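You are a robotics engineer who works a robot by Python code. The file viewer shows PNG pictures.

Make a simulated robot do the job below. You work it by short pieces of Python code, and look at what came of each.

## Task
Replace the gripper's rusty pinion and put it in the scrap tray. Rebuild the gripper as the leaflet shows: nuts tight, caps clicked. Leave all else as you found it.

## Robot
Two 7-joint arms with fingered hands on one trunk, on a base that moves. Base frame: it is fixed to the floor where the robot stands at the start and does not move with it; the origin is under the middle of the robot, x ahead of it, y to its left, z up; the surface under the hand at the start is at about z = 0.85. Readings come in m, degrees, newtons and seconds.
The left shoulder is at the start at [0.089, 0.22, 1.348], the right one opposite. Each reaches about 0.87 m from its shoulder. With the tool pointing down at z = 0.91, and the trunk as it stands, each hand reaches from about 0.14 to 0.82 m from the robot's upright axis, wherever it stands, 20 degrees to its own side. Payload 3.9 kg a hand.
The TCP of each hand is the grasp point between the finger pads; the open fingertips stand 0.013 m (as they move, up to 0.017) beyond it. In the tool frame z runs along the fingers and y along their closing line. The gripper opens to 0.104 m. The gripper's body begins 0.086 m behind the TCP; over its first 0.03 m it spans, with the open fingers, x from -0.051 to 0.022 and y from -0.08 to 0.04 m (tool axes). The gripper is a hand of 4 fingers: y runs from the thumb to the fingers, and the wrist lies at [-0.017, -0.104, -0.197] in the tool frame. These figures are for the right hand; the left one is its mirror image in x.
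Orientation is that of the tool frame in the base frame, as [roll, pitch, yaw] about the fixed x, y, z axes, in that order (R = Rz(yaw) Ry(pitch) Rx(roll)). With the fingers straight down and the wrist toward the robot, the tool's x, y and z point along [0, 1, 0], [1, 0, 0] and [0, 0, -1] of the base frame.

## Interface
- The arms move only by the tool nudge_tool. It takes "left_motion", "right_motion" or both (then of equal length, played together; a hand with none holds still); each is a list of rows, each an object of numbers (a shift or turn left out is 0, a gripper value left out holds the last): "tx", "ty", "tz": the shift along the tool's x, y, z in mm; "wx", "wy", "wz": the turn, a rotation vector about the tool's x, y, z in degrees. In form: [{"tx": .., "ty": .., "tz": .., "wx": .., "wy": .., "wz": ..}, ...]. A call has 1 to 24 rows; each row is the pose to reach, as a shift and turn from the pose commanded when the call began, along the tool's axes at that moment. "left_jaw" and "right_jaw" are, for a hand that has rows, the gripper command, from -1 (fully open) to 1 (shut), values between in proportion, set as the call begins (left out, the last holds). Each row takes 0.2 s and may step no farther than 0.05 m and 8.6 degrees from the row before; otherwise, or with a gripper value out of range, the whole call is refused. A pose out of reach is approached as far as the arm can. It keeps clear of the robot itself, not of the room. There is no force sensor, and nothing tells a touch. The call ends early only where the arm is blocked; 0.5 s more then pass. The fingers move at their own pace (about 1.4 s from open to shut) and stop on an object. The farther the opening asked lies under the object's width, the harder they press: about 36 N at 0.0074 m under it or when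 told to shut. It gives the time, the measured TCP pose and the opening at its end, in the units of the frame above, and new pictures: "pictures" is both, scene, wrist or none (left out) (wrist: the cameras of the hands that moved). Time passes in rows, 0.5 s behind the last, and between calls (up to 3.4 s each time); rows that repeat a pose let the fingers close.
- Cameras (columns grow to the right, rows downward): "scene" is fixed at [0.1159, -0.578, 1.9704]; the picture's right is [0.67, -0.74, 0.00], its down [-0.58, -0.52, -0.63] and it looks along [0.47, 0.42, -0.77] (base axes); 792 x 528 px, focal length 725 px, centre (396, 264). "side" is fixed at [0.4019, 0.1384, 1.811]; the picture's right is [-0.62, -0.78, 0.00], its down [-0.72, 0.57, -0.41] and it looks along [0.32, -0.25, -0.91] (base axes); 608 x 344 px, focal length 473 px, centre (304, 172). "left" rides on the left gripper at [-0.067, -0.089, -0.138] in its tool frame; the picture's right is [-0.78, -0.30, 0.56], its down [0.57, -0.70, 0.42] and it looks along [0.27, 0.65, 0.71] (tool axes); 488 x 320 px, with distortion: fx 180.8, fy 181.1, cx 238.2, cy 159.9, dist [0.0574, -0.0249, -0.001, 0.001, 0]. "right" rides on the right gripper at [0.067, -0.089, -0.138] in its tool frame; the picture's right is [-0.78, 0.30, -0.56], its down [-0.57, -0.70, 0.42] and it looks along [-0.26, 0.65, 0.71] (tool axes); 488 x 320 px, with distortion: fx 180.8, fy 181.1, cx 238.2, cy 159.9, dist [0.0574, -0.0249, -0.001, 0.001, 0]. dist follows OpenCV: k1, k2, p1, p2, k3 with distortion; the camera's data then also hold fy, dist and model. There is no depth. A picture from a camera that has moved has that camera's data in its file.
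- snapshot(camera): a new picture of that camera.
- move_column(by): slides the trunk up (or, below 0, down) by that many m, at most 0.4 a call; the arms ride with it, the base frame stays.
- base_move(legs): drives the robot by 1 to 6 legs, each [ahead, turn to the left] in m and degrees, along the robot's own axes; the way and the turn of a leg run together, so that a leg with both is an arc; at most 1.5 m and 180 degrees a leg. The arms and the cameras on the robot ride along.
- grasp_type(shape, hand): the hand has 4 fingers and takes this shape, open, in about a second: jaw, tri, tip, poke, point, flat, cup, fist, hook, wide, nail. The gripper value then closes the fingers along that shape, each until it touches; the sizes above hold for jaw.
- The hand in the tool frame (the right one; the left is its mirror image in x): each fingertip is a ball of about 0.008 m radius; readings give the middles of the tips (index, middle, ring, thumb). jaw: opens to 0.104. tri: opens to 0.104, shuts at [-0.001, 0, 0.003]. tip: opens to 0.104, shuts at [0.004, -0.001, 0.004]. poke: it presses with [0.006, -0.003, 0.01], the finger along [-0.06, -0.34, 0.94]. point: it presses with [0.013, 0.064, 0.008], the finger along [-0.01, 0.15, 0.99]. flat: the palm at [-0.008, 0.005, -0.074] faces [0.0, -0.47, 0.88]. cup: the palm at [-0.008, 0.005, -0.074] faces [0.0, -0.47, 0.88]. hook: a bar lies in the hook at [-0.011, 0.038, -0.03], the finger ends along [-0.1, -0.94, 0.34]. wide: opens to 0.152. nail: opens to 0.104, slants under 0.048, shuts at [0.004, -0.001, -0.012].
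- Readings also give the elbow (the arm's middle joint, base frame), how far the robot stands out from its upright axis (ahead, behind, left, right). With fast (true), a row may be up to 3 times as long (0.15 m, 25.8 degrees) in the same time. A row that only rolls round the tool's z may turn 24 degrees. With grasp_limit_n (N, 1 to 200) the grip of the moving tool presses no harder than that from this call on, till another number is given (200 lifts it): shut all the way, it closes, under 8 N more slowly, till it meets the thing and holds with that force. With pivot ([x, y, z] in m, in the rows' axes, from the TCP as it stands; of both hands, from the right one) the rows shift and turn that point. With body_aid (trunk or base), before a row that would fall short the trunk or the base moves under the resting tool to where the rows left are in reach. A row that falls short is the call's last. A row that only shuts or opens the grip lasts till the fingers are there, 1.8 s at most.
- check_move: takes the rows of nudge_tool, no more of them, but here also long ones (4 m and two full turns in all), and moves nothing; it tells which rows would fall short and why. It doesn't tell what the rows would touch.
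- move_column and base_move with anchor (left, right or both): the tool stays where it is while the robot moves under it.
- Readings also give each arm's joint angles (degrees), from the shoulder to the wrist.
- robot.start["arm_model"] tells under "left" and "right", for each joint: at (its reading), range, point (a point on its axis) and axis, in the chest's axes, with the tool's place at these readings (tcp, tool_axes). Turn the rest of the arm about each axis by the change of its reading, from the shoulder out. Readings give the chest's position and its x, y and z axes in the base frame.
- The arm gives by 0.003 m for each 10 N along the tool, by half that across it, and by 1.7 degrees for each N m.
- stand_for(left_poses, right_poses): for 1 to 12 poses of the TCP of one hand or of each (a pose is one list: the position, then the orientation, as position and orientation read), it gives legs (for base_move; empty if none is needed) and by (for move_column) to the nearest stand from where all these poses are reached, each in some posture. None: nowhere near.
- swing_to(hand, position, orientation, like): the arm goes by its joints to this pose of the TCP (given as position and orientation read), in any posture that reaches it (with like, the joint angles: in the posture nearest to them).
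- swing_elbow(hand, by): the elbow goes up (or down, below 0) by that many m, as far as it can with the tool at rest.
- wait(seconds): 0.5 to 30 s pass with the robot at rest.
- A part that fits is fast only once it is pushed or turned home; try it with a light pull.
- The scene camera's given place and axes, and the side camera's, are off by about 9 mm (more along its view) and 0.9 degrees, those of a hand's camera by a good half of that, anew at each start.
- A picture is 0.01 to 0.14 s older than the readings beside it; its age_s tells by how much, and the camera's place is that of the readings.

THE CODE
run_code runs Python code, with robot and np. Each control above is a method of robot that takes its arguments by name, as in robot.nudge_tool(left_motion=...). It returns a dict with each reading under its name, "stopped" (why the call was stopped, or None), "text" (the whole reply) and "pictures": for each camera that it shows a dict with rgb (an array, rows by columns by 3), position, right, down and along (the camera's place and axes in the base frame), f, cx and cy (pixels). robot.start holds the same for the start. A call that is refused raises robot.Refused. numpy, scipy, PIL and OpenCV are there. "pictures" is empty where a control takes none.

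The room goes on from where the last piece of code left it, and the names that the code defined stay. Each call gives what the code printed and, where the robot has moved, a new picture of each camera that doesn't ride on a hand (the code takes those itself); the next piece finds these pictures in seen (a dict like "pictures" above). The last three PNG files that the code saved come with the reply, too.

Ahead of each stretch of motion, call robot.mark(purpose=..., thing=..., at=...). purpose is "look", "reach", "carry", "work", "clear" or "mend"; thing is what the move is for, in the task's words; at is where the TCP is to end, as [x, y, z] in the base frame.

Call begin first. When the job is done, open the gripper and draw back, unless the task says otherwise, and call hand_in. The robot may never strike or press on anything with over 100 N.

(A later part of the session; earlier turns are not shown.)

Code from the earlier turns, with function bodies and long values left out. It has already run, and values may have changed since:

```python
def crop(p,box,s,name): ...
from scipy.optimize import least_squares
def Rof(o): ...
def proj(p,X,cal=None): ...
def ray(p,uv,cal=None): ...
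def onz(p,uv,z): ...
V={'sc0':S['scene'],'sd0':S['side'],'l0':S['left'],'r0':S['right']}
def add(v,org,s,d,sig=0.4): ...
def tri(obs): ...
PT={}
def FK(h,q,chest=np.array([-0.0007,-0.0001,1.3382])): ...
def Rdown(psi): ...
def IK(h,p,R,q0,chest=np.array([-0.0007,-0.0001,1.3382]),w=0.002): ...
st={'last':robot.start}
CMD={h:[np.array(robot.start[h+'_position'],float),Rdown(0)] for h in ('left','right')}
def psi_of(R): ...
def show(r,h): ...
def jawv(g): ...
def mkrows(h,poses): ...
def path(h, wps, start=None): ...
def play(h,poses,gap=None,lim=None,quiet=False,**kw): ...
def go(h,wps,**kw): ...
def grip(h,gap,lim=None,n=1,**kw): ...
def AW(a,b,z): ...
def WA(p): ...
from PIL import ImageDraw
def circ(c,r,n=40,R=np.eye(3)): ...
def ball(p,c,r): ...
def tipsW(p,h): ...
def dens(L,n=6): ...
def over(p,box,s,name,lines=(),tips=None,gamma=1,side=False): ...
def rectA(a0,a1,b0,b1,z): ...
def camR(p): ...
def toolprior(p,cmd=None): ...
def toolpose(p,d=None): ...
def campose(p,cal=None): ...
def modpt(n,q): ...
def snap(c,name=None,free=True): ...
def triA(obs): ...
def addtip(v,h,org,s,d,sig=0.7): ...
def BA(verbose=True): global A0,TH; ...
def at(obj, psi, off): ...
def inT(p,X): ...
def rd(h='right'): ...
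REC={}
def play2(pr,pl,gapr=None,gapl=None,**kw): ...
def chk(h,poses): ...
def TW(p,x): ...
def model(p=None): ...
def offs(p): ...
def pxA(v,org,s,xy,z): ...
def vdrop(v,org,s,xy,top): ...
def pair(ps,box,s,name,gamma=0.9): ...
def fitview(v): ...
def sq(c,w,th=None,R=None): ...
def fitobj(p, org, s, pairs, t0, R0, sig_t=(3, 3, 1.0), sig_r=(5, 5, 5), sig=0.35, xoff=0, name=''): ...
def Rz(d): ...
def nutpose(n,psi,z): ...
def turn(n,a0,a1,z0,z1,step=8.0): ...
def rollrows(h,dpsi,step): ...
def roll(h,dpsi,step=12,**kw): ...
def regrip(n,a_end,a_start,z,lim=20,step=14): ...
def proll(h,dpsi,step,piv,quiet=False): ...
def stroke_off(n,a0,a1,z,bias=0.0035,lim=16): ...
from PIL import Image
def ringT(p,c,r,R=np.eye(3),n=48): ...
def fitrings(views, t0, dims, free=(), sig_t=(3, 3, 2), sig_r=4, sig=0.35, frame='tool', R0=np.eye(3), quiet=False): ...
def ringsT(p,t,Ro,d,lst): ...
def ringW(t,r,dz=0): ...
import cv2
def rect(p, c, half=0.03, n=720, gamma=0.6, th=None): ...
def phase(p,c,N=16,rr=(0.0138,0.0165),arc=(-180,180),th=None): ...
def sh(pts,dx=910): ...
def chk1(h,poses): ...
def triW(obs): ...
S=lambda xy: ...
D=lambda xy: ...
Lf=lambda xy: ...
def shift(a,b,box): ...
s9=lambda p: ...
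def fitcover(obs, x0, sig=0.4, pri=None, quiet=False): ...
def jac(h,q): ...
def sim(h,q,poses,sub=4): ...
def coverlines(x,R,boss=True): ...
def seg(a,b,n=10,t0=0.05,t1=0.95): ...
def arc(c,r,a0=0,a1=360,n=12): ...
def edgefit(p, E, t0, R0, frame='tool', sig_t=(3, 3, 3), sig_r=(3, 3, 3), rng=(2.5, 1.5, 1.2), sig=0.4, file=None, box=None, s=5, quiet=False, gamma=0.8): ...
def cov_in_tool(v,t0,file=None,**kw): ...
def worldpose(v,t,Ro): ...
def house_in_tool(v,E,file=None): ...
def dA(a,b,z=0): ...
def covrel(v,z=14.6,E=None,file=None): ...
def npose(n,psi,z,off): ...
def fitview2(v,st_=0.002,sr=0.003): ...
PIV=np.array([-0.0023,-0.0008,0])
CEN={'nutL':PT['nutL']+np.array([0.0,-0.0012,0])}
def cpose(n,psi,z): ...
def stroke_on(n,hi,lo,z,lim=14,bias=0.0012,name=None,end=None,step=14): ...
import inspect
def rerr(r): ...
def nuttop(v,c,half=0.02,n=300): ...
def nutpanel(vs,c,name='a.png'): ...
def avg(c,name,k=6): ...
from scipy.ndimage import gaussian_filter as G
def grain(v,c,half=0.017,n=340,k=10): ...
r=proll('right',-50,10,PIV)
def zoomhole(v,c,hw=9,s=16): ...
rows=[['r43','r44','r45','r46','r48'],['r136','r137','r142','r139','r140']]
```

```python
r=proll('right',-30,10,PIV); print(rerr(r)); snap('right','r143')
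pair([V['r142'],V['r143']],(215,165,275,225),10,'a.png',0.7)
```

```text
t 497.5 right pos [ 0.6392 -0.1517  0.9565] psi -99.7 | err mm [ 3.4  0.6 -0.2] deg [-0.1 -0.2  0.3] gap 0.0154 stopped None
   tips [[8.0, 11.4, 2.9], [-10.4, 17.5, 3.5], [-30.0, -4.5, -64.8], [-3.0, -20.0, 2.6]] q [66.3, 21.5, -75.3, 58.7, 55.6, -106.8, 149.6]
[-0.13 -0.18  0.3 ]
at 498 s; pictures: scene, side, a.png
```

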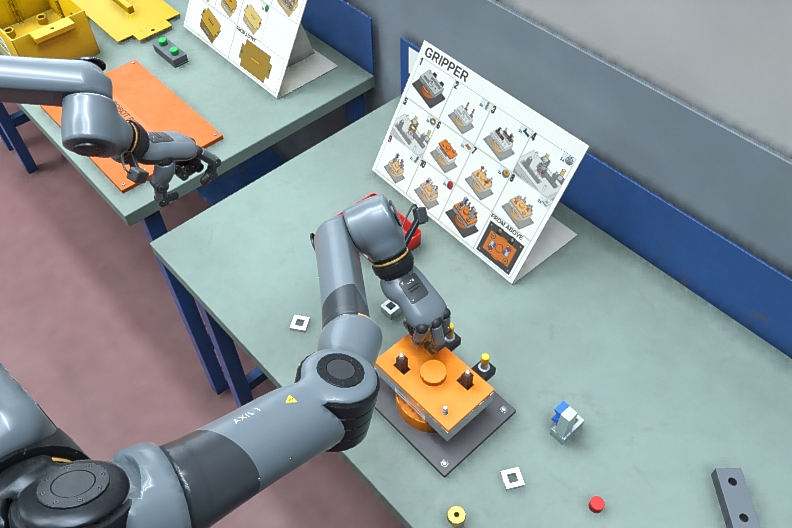

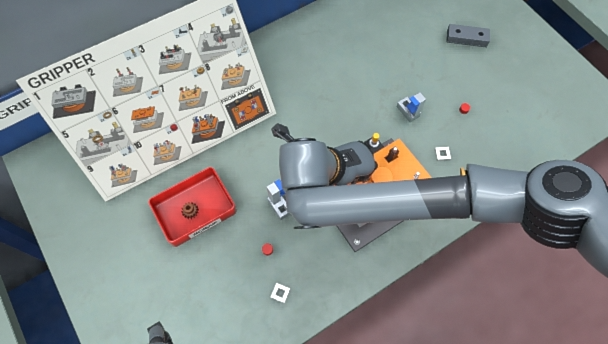

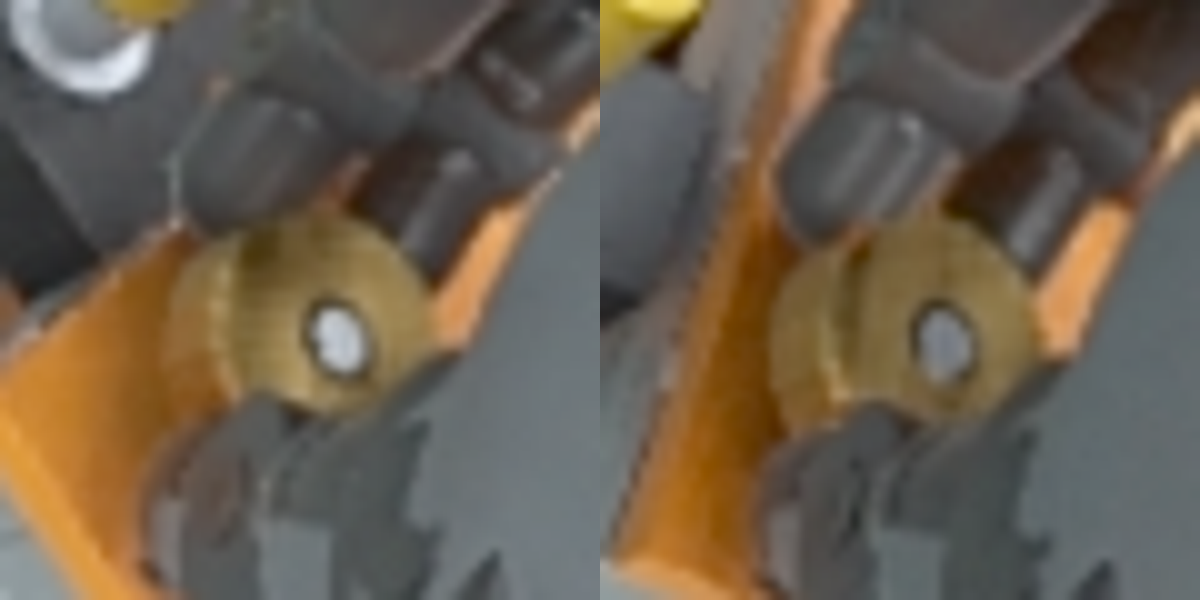

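```python
def studfit(v,c,rs=3.0,rb=4.06,hw=7,show_=False):
    p=V[v]; g=p['rgb'].astype(float); uv=proj(p,np.array([c]))[0]
    u0,v0=int(round(uv[0])),int(round(uv[1]))
    for _ in range(2):
        w=g[v0-5:v0+6,u0-5:u0+6]; b=w[...,2]; b=(b-np.percentile(b,75)).clip(0)
        yy,xx=np.mgrid[-5:6,-5:6]; u0+=int(round((b*xx).sum()/b.sum())); v0+=int(round((b*yy).sum()/b.sum()))
    # local affine
    J=np.stack([(proj(p,np.array([c])+np.eye(3)[i]*1e-3)[0]-uv) for i in range(3)],1)
    Ai=np.linalg.inv(J[:,:2]); ss=6; n=2*hw+1+6
    gg=(np.arange(n*ss)+0.5)/ss-(hw+3); U,Vv=np.meshgrid(u0+gg,v0+gg)
    Y=g[v0-hw:v0+hw+1,u0-hw:u0+hw+1]@np.array([0.299,0.587,0.114])
    yy,xx=np.mgrid[-hw:hw+1,-hw:hw+1]; 
    def ren(x):
        cu,cv_,dz,sg,sh_,rs_,rb_=x
        def disc(cu,cv_,r):
            d=np.einsum('ij,jkl->ikl',Ai,np.stack([U-cu,Vv-cv_])); return 1/(1+np.exp((np.hypot(*d)-r)/0.05))
        B=disc(cu,cv_,rb_); S_=disc(cu+J[0,2]*dz,cv_+J[1,2]*dz,rs_)
        if dz<0: S_=S_*B
        out=[]
        for m in (B,S_):
            a=G(m,sg*ss); a=a+sh_*(a-G(a,1.0*ss)); out.append(a.reshape(n,ss,n,ss).mean((1,3))[3:-3,3:-3])
        return out
    d=np.einsum('ij,jkl->ikl',Ai,np.stack([xx,yy])); M=np.hypot(*d)<6.5
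    def f(x):
        B,S_=ren(x); A=np.stack([(1-B),(1-B)*xx,(1-B)*yy,B,S_],-1)[M]; co=np.linalg.lstsq(A,Y[M],rcond=None)[0]
        return np.concatenate([(A@co-Y[M])/3,[(x[3]-0.5)/0.1,(x[4]-0.6)/0.3,(x[5]-rs)/0.05,(x[6]-rb)/0.05]])
    so=least_squares(f,[u0+0.5,v0+0.5,0,0.5,0.6,rs,rb],diff_step=None,jac='3-point',x_scale=[1,1,1,0.1,0.3,0.1,0.1])
    return so.x,np.sqrt(np.mean(so.fun[:-4]**2))*3
for v in ['r43','r44','r45','r46','r47','r48','r49','r50','r51','r132','r133','r134','r135','r136','r137','r138','r139','r140','r141','r142','r143']:
    x,r_=studfit(v,PT['nutL'],3.1,4.0); print(v,round(psi_of(V[v]['right_'][1])),'dz %.2f'%x[2],np.round(x[3:],2),round(r_,1))
```

```text
r43 -90 dz -0.20 [0.41 0.62 2.99 4.13] 8.2
r44 -90 dz 0.24 [0.47 0.29 3.16 4.1 ] 7.2
r45 -50 dz -0.24 [0.56 0.61 3.21 4.11] 4.8
r46 100 dz -0.53 [0.55 1.2  3.13 4.22] 6.8
r47 100 dz -0.72 [0.59 1.19 3.26 4.08] 6.4
r48 -90 dz -0.54 [0.52 0.19 3.17 3.92] 7.2
r49 100 dz -0.87 [0.53 0.52 3.3  4.18] 7.3
r50 100 dz -0.95 [0.58 0.48 3.29 4.16] 7.7
r51 -90 dz -0.72 [0.68 1.65 3.15 3.95] 6.7
r132 100 dz 0.00 [0.91 1.03 3.54 3.54] 6.4
r133 100 dz -1.72 [ 0.38 -0.17  3.11  4.19] 6.0
r134 100 dz -0.67 [0.57 0.6  3.22 4.08] 8.6
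r135 -90 dz -0.24 [0.6  1.14 3.08 4.03] 5.3
r136 -90 dz -0.25 [0.6  1.18 3.06 4.03] 5.5
r137 -90 dz -0.19 [0.41 0.36 3.16 3.99] 8.0
r138 100 dz -0.25 [0.61 1.16 3.27 4.14] 7.4
r139 100 dz -0.26 [0.58 0.67 3.27 4.11] 7.2
r140 -20 dz -0.34 [0.49 0.66 3.2  4.11] 5.3
r141 -20 dz -0.34 [0.5  0.7  3.2  4.11] 5.2
r142 -70 dz 0.28 [ 0.4  -0.1   3.11  4.16] 13.4
r143 -100 dz -0.09 [0.41 0.32 3.25 4.15] 10.0
at 498 s; pictures: none, as the robot has not moved
```

```python
def nutc(v,c):
    x,_=studfit(v,c,3.15,4.1); return onz(V[v],x[:2],c[2])
def unroll(v,c,R=0.014):
    p=V[v]; c=nutc(v,c); a=np.radians(np.arange(0,360,0.25)); rows=[]
    prof=[(r,0) for r in np.arange(0.011,R,0.0001)]+[(R,-z) for z in np.arange(0,0.009,0.0001)]
    X=np.array([np.stack([c[0]+r*np.cos(a),c[1]+r*np.sin(a),0*a+c[2]+z],-1) for r,z in prof])
    uv=(proj(p,X.reshape(-1,3))-0.5).astype(np.float32).reshape(len(prof),len(a),2)
    im=cv2.remap(p['rgb'],uv[...,0],uv[...,1],cv2.INTER_CUBIC); im=Image.fromarray((255*(im/255.)**0.8).astype(np.uint8)); ImageDraw.Draw(im).text((4,4),v,fill=(255,255,255)); return np.array(im)
Image.fromarray(np.vstack([unroll(v,PT['nutL']) for v in ['r136','r137','r139','r141','r142','r143','r44','r45']])).save('a.png')
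```

```text
at 498 s; pictures: a.png
```

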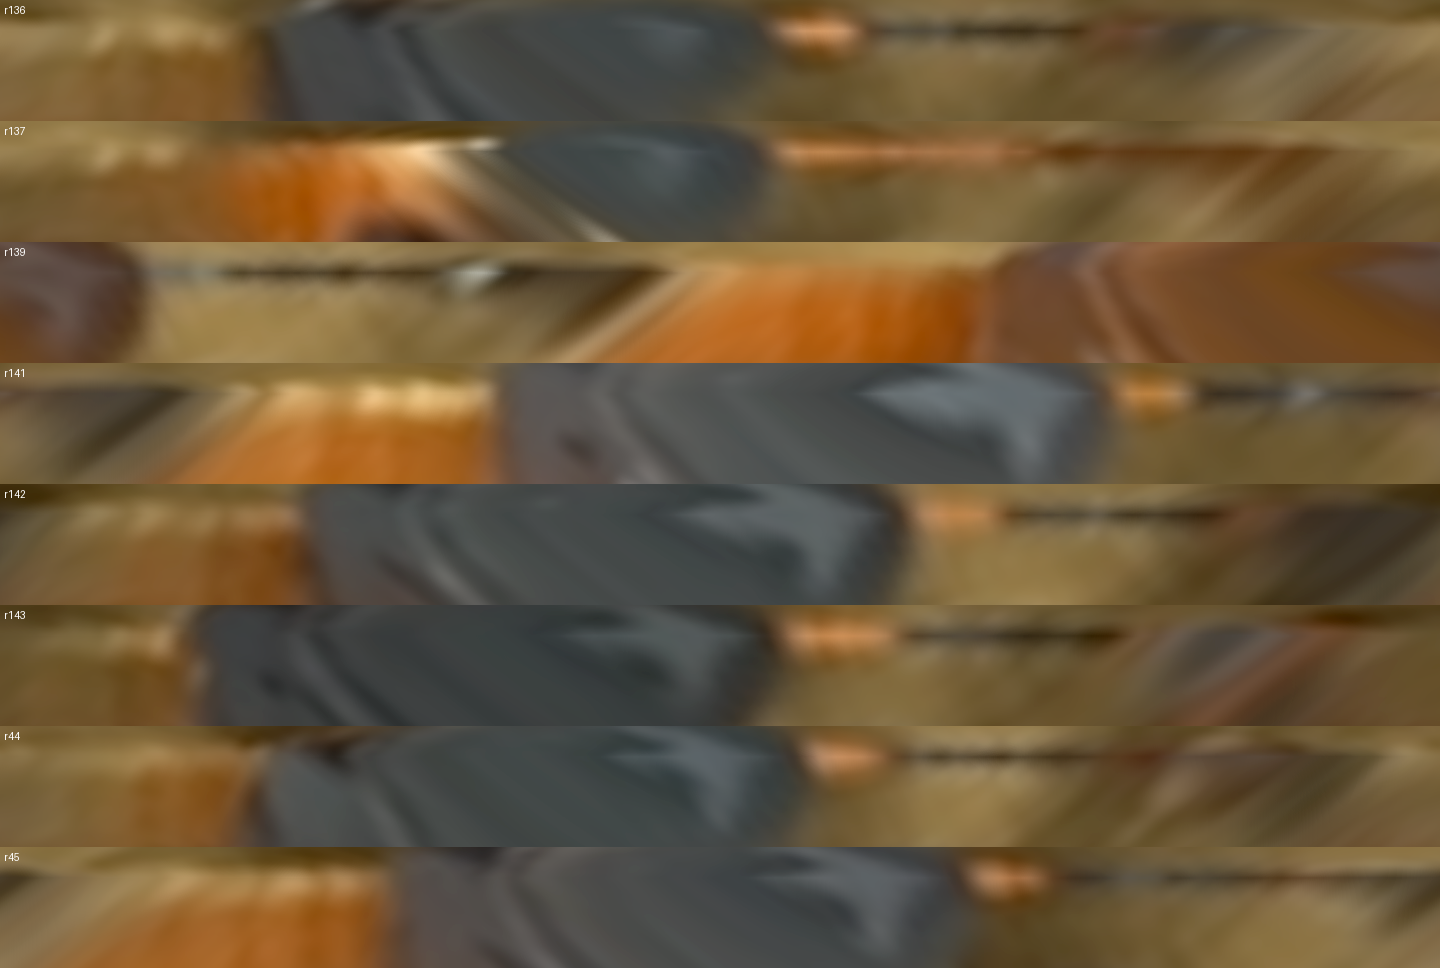

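```python
robot.mark(purpose='work',thing='left nut',at=[0.636,-0.151,0.957])
z=0.9567; n='nutL'
play('right',[cpose(n,-100,z)]*3,gap=0.038,quiet=True)
proll('right',100,20,PIV,quiet=True)
r=play('right',[cpose(n,0,z)]*5,gap=0,lim=45)
snap('right','r144')
r=proll('right',-24,8,PIV); print(rerr(r)); snap('right','r145')
Image.fromarray(np.vstack([unroll(v,PT['nutL']) for v in ['r141','r144','r145']])).save('a.png')
```

```text
t 502.9 right pos [ 0.6336 -0.1493  0.9563] psi -0.3 | err mm [-0.9 -0.5 -0.4] deg [-0.  -0.3 -0.3] gap 0.0162 stopped None
   tips [[8.0, 16.0, 4.1], [-12.0, 15.9, 2.7], [-30.0, -5.1, -63.0], [-0.5, -18.7, 2.3]] q [64.6, 56.6, -91.3, 99.8, 32.4, -50.0, 86.1]
t 504.1 right pos [ 0.6361 -0.1478  0.956 ] psi -23.8 | err mm [ 0.8  1.5 -0.7] deg [ 0.1 -0.4  0.2] gap 0.014 stopped None
   tips [[7.9, 13.0, 3.5], [-11.1, 16.7, 3.6], [-29.4, -3.3, -64.5], [-5.8, -20.3, 1.3]] q [64.7, 50.1, -89.0, 97.5, 34.1, -68.7, 104.6]
[ 0.06 -0.36  0.2 ]
at 504 s; pictures: scene, side, a.png
```

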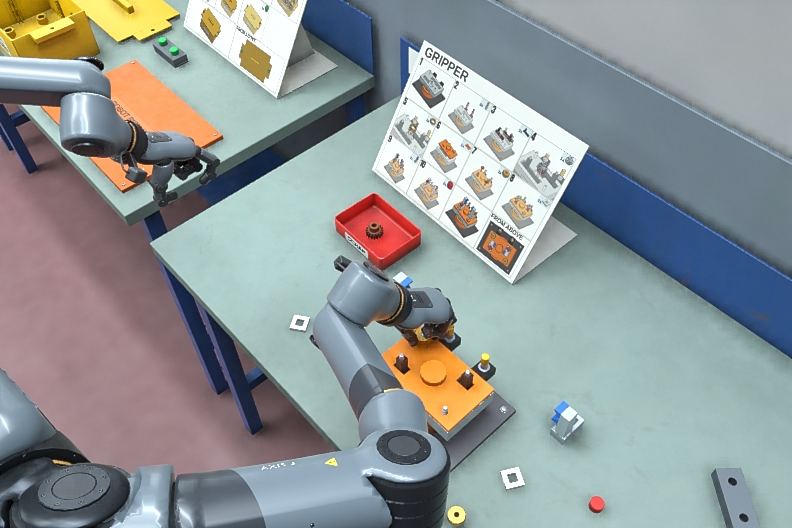

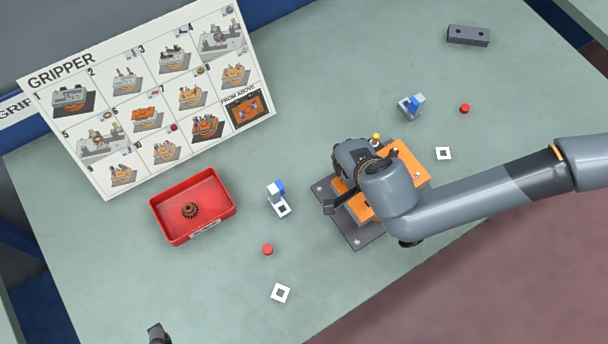

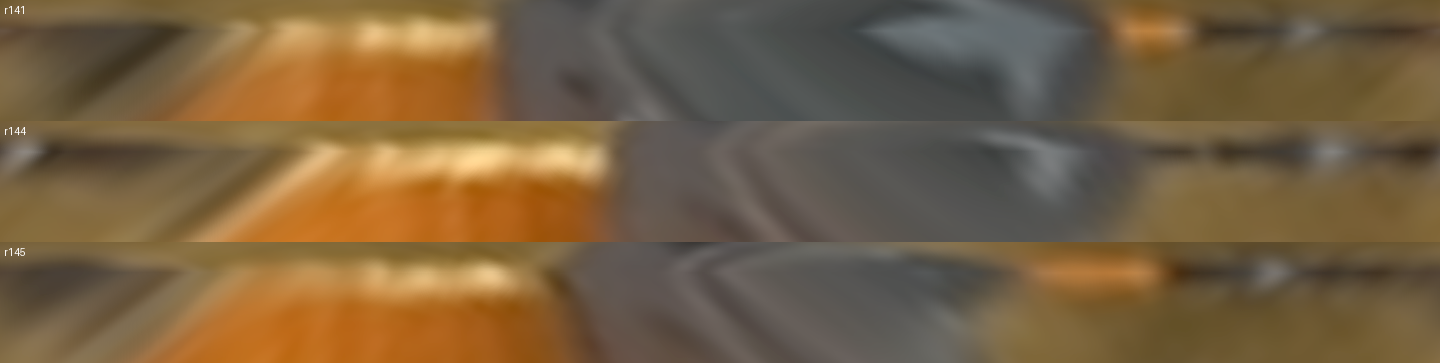

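```python
for v in ['r44','r45','r46','r67','r128','r135']: print(v,np.round(V[v]['right_'][2][[0,1,3]]*1000,1).tolist())
r=proll('right',-16,6,PIV); print(rerr(r)); snap('right','r146')
Image.fromarray(np.vstack([unroll(v,PT['nutL']) for v in ['r141','r144','r145','r146']])).save('a.png')
pair([V['r144'],V['r145'],V['r146']],(205,155,285,235),6,'b.png',0.7)
```

```text
r44 [[8.2, 17.9, 4.2], [-11.0, 18.7, 3.8], [-0.2, -18.0, 3.1]]
r45 [[8.4, 17.2, 3.8], [-11.0, 18.7, 3.8], [-0.4, -17.1, 1.6]]
r46 [[8.4, 15.4, 2.8], [-11.0, 18.7, 3.8], [-0.4, -17.1, 1.6]]
r67 [[8.6, 15.8, 3.3], [-11.2, 18.7, 4.3], [-0.5, -18.2, 2.0]]
r128 [[8.0, 16.0, 4.0], [-11.4, 16.5, 3.2], [1.0, -20.2, 2.3]]
r135 [[8.2, 14.6, 3.8], [-10.6, 14.9, 4.0], [-1.4, -20.7, 2.0]]
t 505.2 right pos [ 0.6371 -0.1482  0.957 ] psi -39.3 | err mm [1.4 1.7 0.3] deg [-0.3 -0.1  0.7] gap 0.0143 stopped None
   tips [[8.4, 14.5, 4.1], [-11.0, 16.4, 3.6], [-29.4, -3.3, -64.5], [-4.5, -19.5, 2.4]] q [65.0, 44.6, -87.4, 93.1, 37.9, -79.7, 115.0]
[-0.35 -0.1   0.7 ]
at 505 s; pictures: scene, side, a.png, b.png
```

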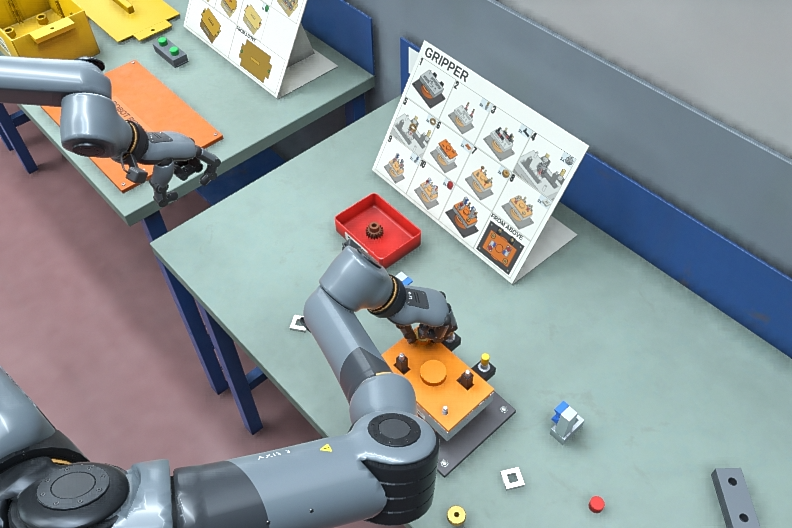

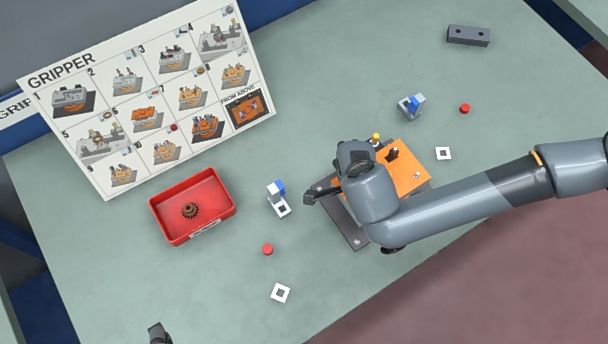

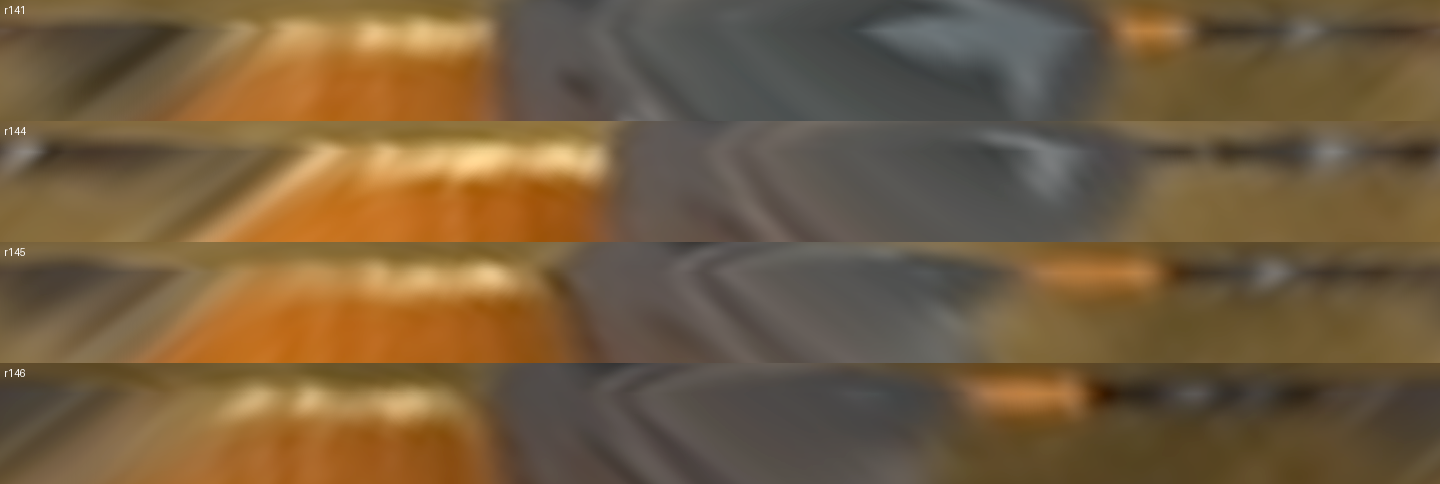

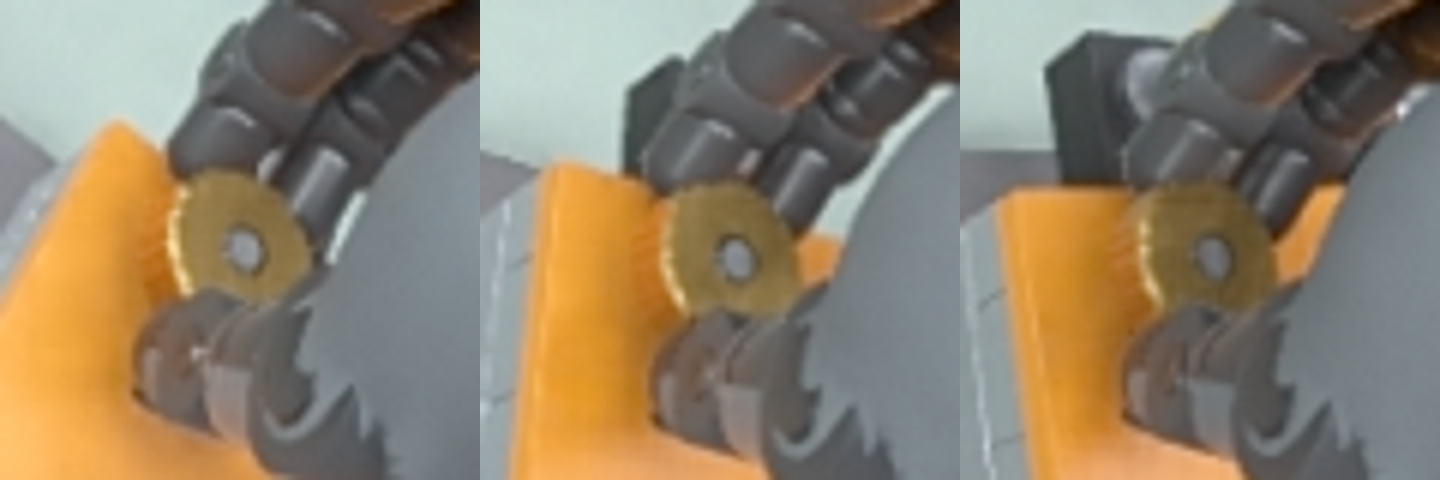

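```python
print(REC['nutR_tab'][0],psi_of(REC['nutR_tab'][1]),REC['nutL_tab'][0],PT['nutR'],PT['nutL'])
p0=CMD['right'][0]; pn=REC['nutR_tab'][0]
P=path('right',[([p0[0],p0[1],1.0],-30,0.015),([0.56,-0.24,1.02],35,0.03),([pn[0],pn[1],0.975],85,0.03),([pn[0],pn[1],0.895],85,0.025)])
print(len(P)); sim('right',st['last']['right_joint angles'],P)
```

```text
[ 0.465  -0.36    0.8673] 85.0 [ 0.618  -0.04    0.8675] [ 0.5531 -0.2623  0.9577] [ 0.6337 -0.1499  0.9577]
22
at 505 s; pictures: none, as the robot has not moved
```

```python
Q=sim('right',st['last']['right_joint angles'],P); print(np.round(Q[::2],0)); print(np.abs(np.diff(Q,axis=0)).max(0).round(0)); print(chk1('right',P))
crop(V['r70'],(150,100,350,260),5,'a.png')
```

```text
[[ 66.  47. -87.  96.  39. -79. 113.]
 [ 68.  51. -86. 101.  39. -77. 107.]
 [ 66.  62. -87. 109.  36. -64.  94.]
 [ 65.  72. -89. 114.  37. -50.  80.]
 [ 66.  80. -92. 117.  44. -35.  60.]
 [ 73.  86. -98. 118.  66. -24.  28.]
 [ 75.  90. -99. 116. 102. -24. -19.]
 [ 68.  92. -90. 110. 127. -35. -56.]
 [ 63.  92. -87. 103. 136. -47. -80.]
 [ 60.  89. -86.  98. 139. -51. -91.]
 [ 57.  84. -87.  93. 139. -49. -94.]]
[ 4.  6.  5.  5. 19.  7. 25.]
every row is in reach
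at 505 s; pictures: scene, side, a.png
```

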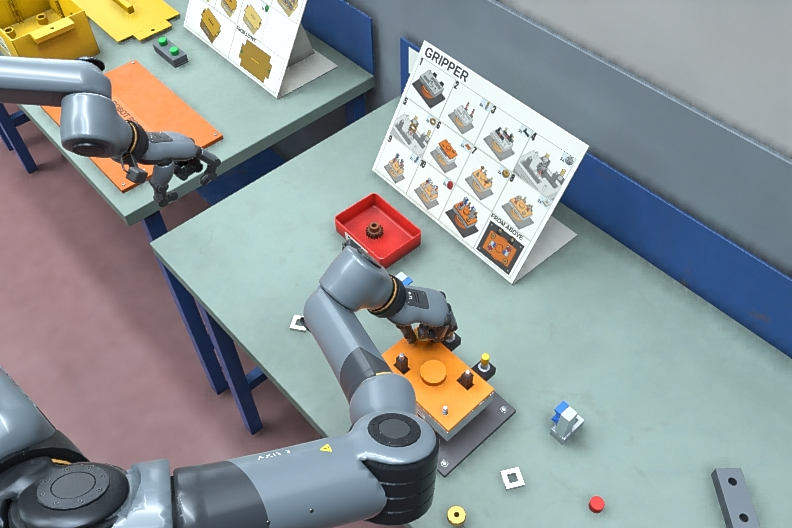

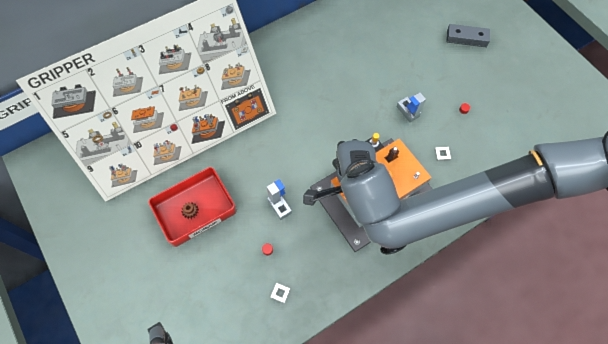

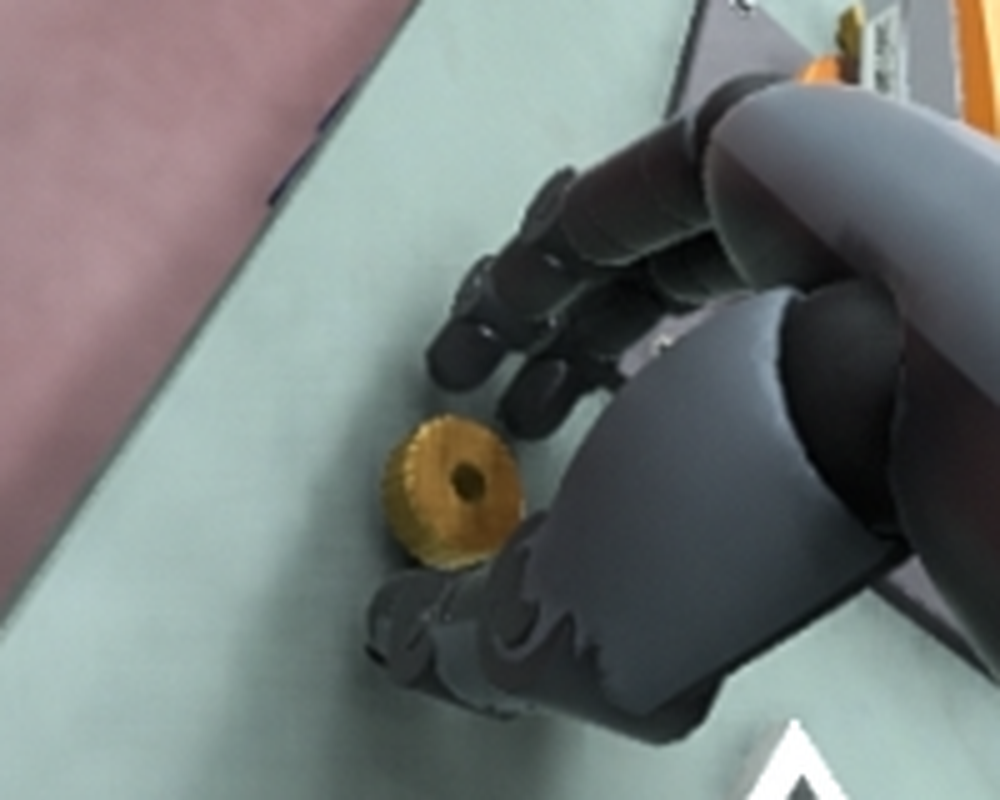

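```python
robot.mark(purpose='clear',thing='left nut',at=[float(p0[0]),float(p0[1]),1.0])
play('right',[(CMD['right'][0],CMD['right'][1])]*2+P[:3],gap=0.040,lim=10,quiet=True)
robot.mark(purpose='reach',thing='right nut',at=[0.465,-0.36,0.8655])
play('right',P[3:-1]+path('right',[([pn[0],pn[1],0.888],85,0.018)],start=P[-2]))
p=snap('right','r147'); 
over(p,(170,120,330,260),6,'a.png',[circ([0.4655,-0.3615,0.866],0.014)],side=False)
```

```text
t 512.1 right pos [ 0.4644 -0.3596  0.8871] psi 85.2 | err mm [-0.6  0.4 -0.9] deg [ 0.1 -0.2  0.2] gap 0.04 stopped None
   tips [[9.2, 28.2, 4.4], [-11.9, 27.8, 4.1], [-29.3, -6.2, -54.0], [0.3, -28.8, 2.6]] q [55.5, 81.1, -88.4, 89.6, 140.3, -47.4, -97.3]
at 512 s; pictures: scene, side, a.png
```

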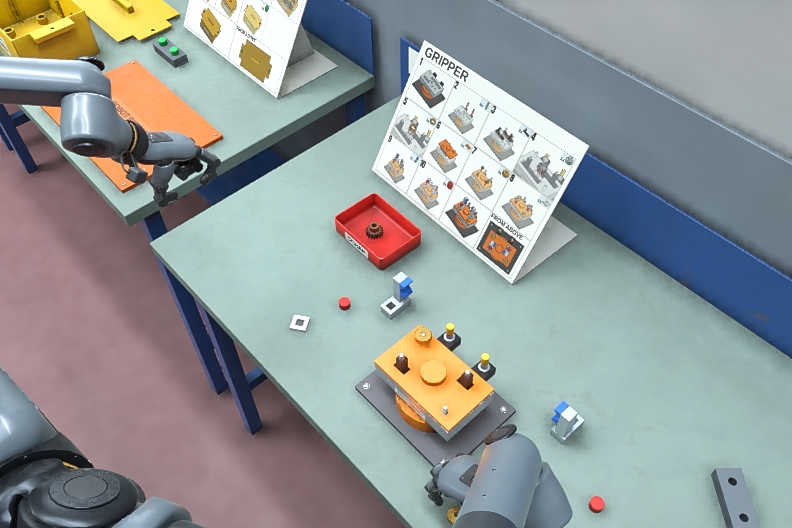

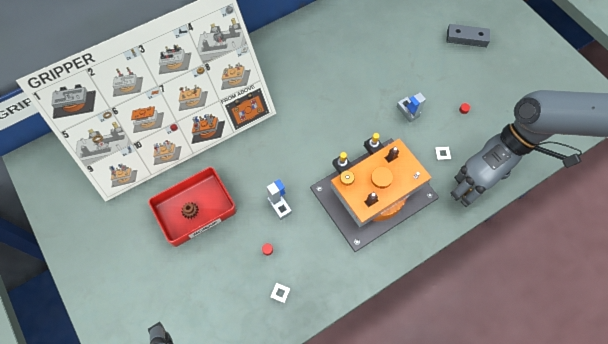

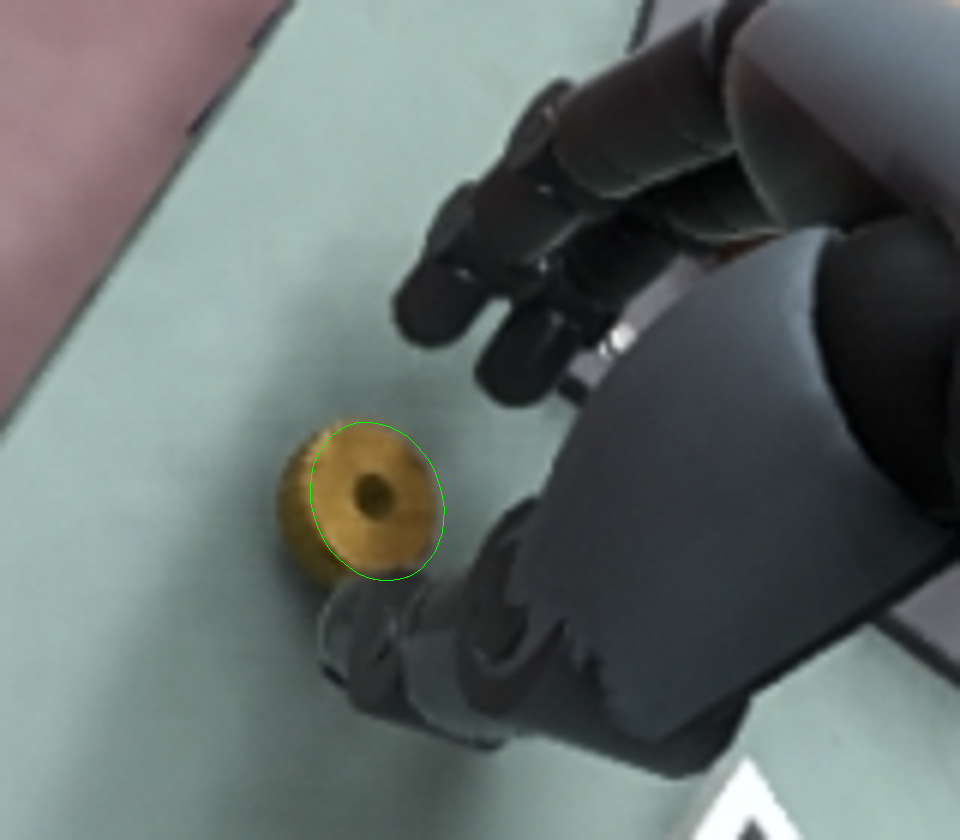

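```python
c=onz(p,np.array([170,120])+np.array([372,496])/6,0.866); c70=onz(V['r70'],np.array([150,100])+np.array([466,482])/5,0.866)
print(c,c70,inT(p,c),inT(V['r70'],c70))
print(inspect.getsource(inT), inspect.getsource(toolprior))
```

```text
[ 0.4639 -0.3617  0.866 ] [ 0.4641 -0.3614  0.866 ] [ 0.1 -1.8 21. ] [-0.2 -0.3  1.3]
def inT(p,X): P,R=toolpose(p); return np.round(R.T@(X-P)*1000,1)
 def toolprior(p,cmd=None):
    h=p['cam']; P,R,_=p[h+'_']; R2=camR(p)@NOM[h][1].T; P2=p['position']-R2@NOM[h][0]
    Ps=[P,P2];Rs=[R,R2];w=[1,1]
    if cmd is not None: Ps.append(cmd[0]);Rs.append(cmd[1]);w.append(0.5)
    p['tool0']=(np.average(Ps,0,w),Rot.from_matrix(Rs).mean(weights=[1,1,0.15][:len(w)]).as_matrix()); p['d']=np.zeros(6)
at 512 s; pictures: none, as the robot has not moved
```

```python
g=np.array([0.4628,-0.3605,0.8660])
robot.mark(purpose='reach',thing='right nut',at=g.tolist())
go('right',[([g[0],g[1],0.872],85,0.008),(g,85,0.004)],quiet=True)
snap('right','r148')
grip('right',0,lim=10,n=4)
snap('right','r149')
pair([V['r148'],V['r149']],(205,155,285,235),8,'a.png',0.8)
```

```text
t 515.2 right pos [ 0.4639 -0.3612  0.8663] psi 85.0 | err mm [ 1.1 -0.7  0.3] deg [-0.  -0.4  0. ] gap 0.0215 stopped None
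   tips [[7.7, 17.1, 3.3], [-11.4, 17.1, 4.1], [-30.0, -6.6, -60.7], [-0.2, -19.2, 3.5]] q [53.0, 78.5, -87.6, 86.6, 140.3, -46.7, -99.2]
at 515 s; pictures: scene, side, a.png
```

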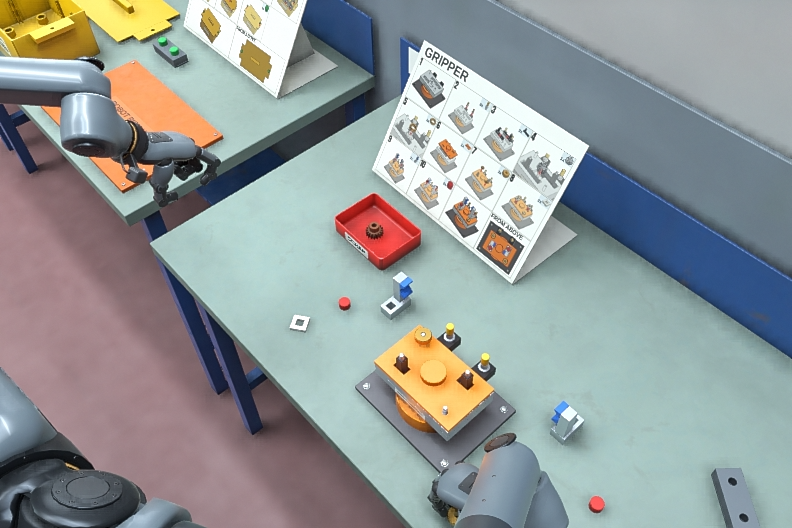

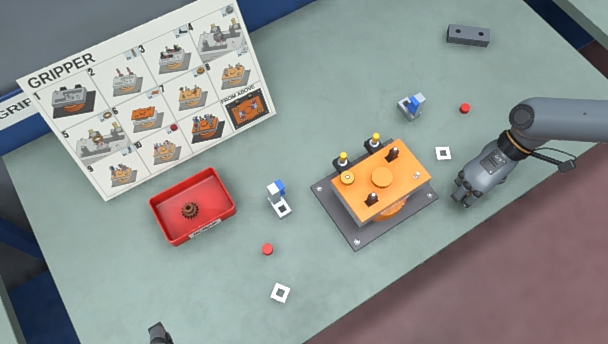

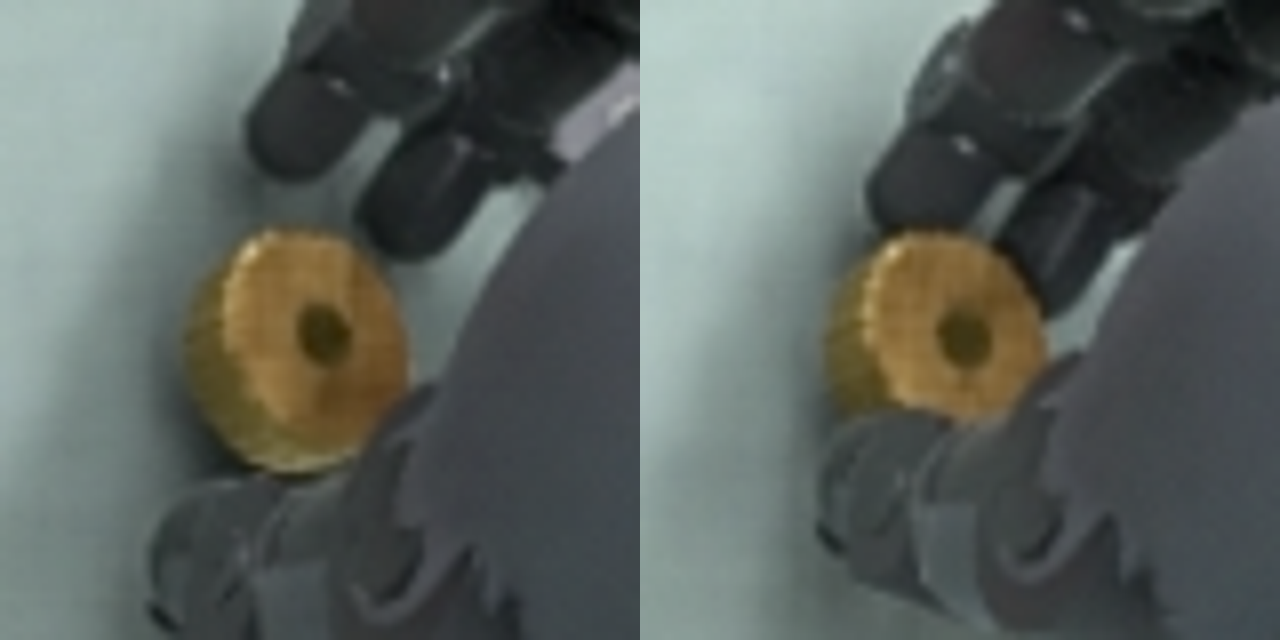

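```python
CEN['nutR']=PT['nutR']+[0,-0.0005,0]
h=npose('nutR',158,0.982,np.array([-0.002,-0.001,0]))
g=CMD['right'][0]
P=path('right',[([g[0],g[1],0.884],85,0.008),([g[0]+0.005,g[1]+0.005,0.96],110,0.026),([0.50,-0.32,0.995],135,0.025),([h[0][0],h[0][1],0.995],158,0.025),(h[0],158,0.007)])
Q=sim('right',st['last']['right_joint angles'],P); print(len(P),np.round(Q[-1]),np.abs(np.diff(Q,axis=0)).max(0).round(0)); t=chk1('right',P); print(t)
if t.startswith('every'):
    robot.mark(purpose='carry',thing='right nut',at=[float(h[0][0]),float(h[0][1]),0.961])
    play('right',P); p=snap('right','r150')
    over(p,(130,60,370,280),4,'a.png',[circ(PT['nutR'],0.003)])
    pair([V['r149'],V['r150'],V['r68'],V['r67']],(205,155,285,235),5,'b.png',0.8)
```

```text
17 [  73.   50.  -84.   66.  122.  -96. -132.] [2. 5. 1. 5. 2. 5. 4.]
every row is in reach
t 519.1 right pos [ 0.5522 -0.2631  0.9819] psi 158.1 | err mm [ 0.8  0.6 -0.1] deg [-0.1 -0.1  0.1] gap 0.0209 stopped None
   tips [[7.7, 17.1, 3.3], [-11.4, 17.1, 4.1], [-30.1, -5.2, -64.2], [-1.2, -19.9, 3.3]] q [72.3, 50.0, -83.3, 65.4, 120.8, -96.7, -131.7]
at 519 s; pictures: scene, side, a.png, b.png
```

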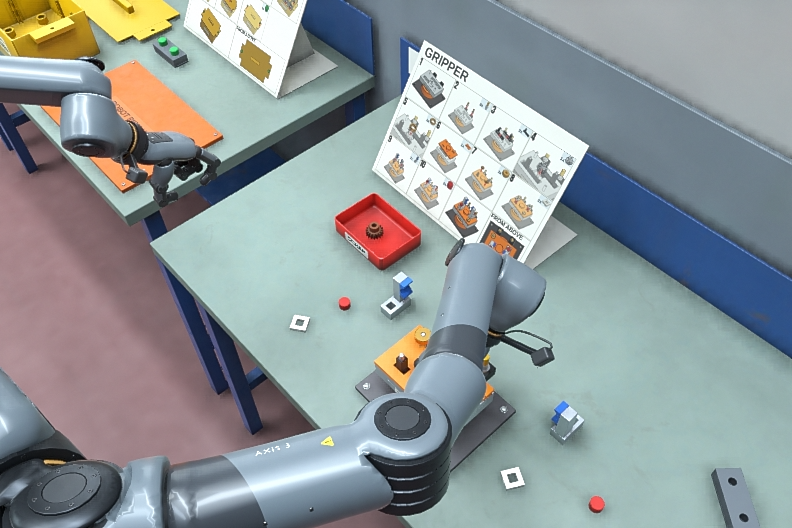

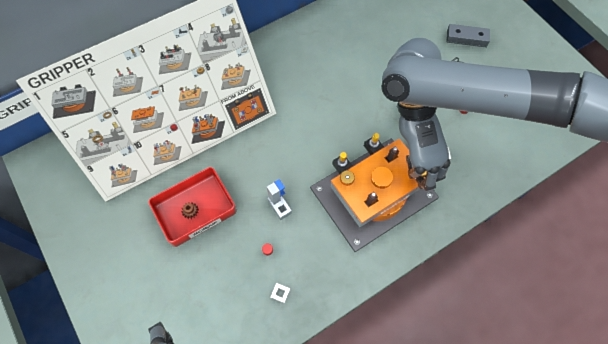

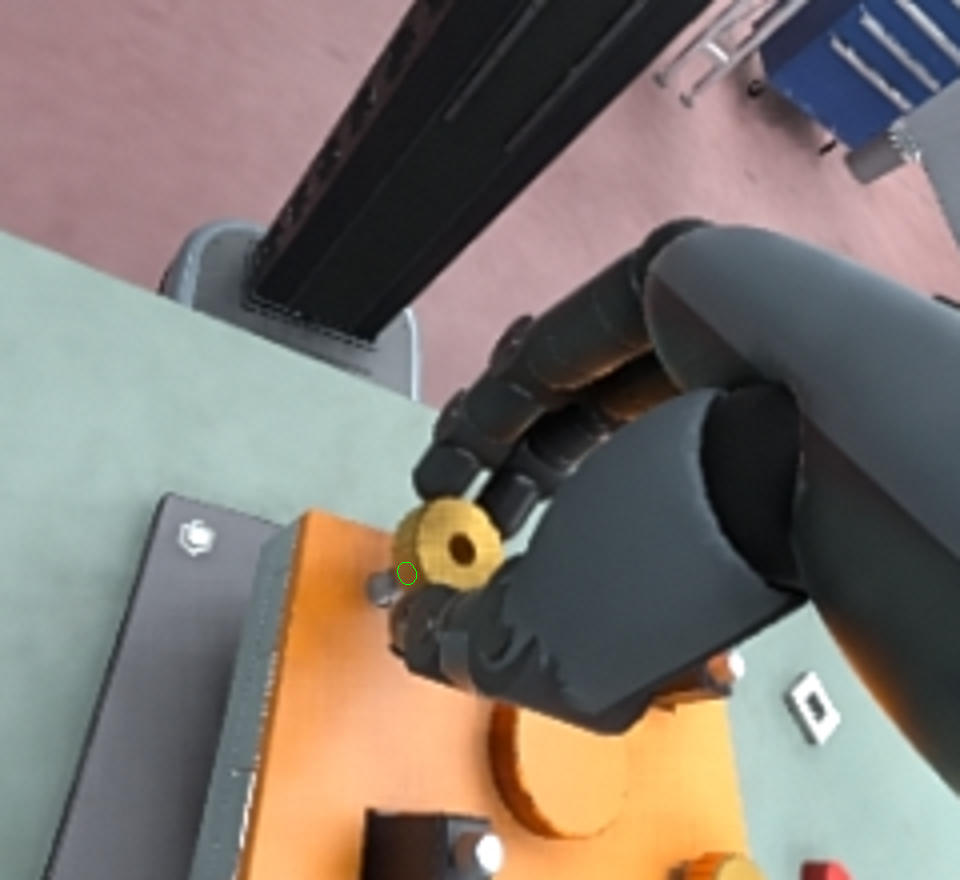

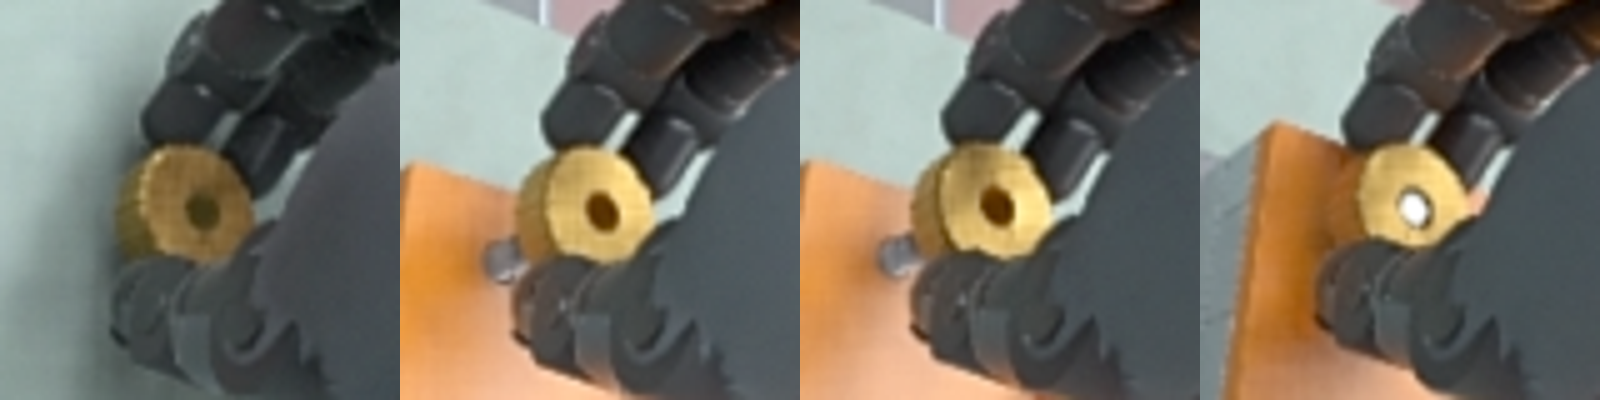

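```python
box=(215,175,265,225); s=15
ims=[]
for v in ['r150','r68']:
    over(V[v],box,s,'t.png',[circ(PT['nutR'],0.003),circ(PT['nutR']*[1,1,0]+[0,0,0.9412],0.003),circ(PT['nutR']*[1,1,0]+[0,0,0.9412],0.0045),TW(V[v],[0,0,0])+circ([0,0,0],0.014)+toolpose(V[v])[1]@np.array([-0.002,-0.001,0])]); ims.append(np.array(Image.open('t.png')))
Image.fromarray(np.hstack(ims)).save('a.png')
pair([V['r150'],V['r68']],box,s,'b.png',1)
print(toolpose(V['r150'])[0],toolpose(V['r68'])[0],V['r68']['d'],CMD['right'][0])
print([k for k in PT])
```

```text
[ 0.5519 -0.2632  0.982 ] [ 0.5534 -0.2642  0.987 ] [0. 0. 0. 0. 0. 0.] [ 0.5514 -0.2637  0.982 ]
['bFL', 'bFR', 'bNL', 'bNR', 'cFL', 'cFR', 'cNL', 'cNR', 'capL', 'capR', 'jLFL', 'jLFR', 'jLNL', 'jLNR', 'jLbF', 'jLbN', 'jRFL', 'jRFR', 'jRNL', 'jRNR', 'jRbF', 'jRbN', 'lfBL', 'lfBR', 'lfTL', 'nutL', 'nutR', 'pin', 'sL', 'sR', 'tFL', 'tFR', 'tNL', 'tNR', 'lfTR', 'capRt', 'boss', 'pinL', 'pinR', 'nutLt']
at 519 s; pictures: t.png, a.png, b.png
```

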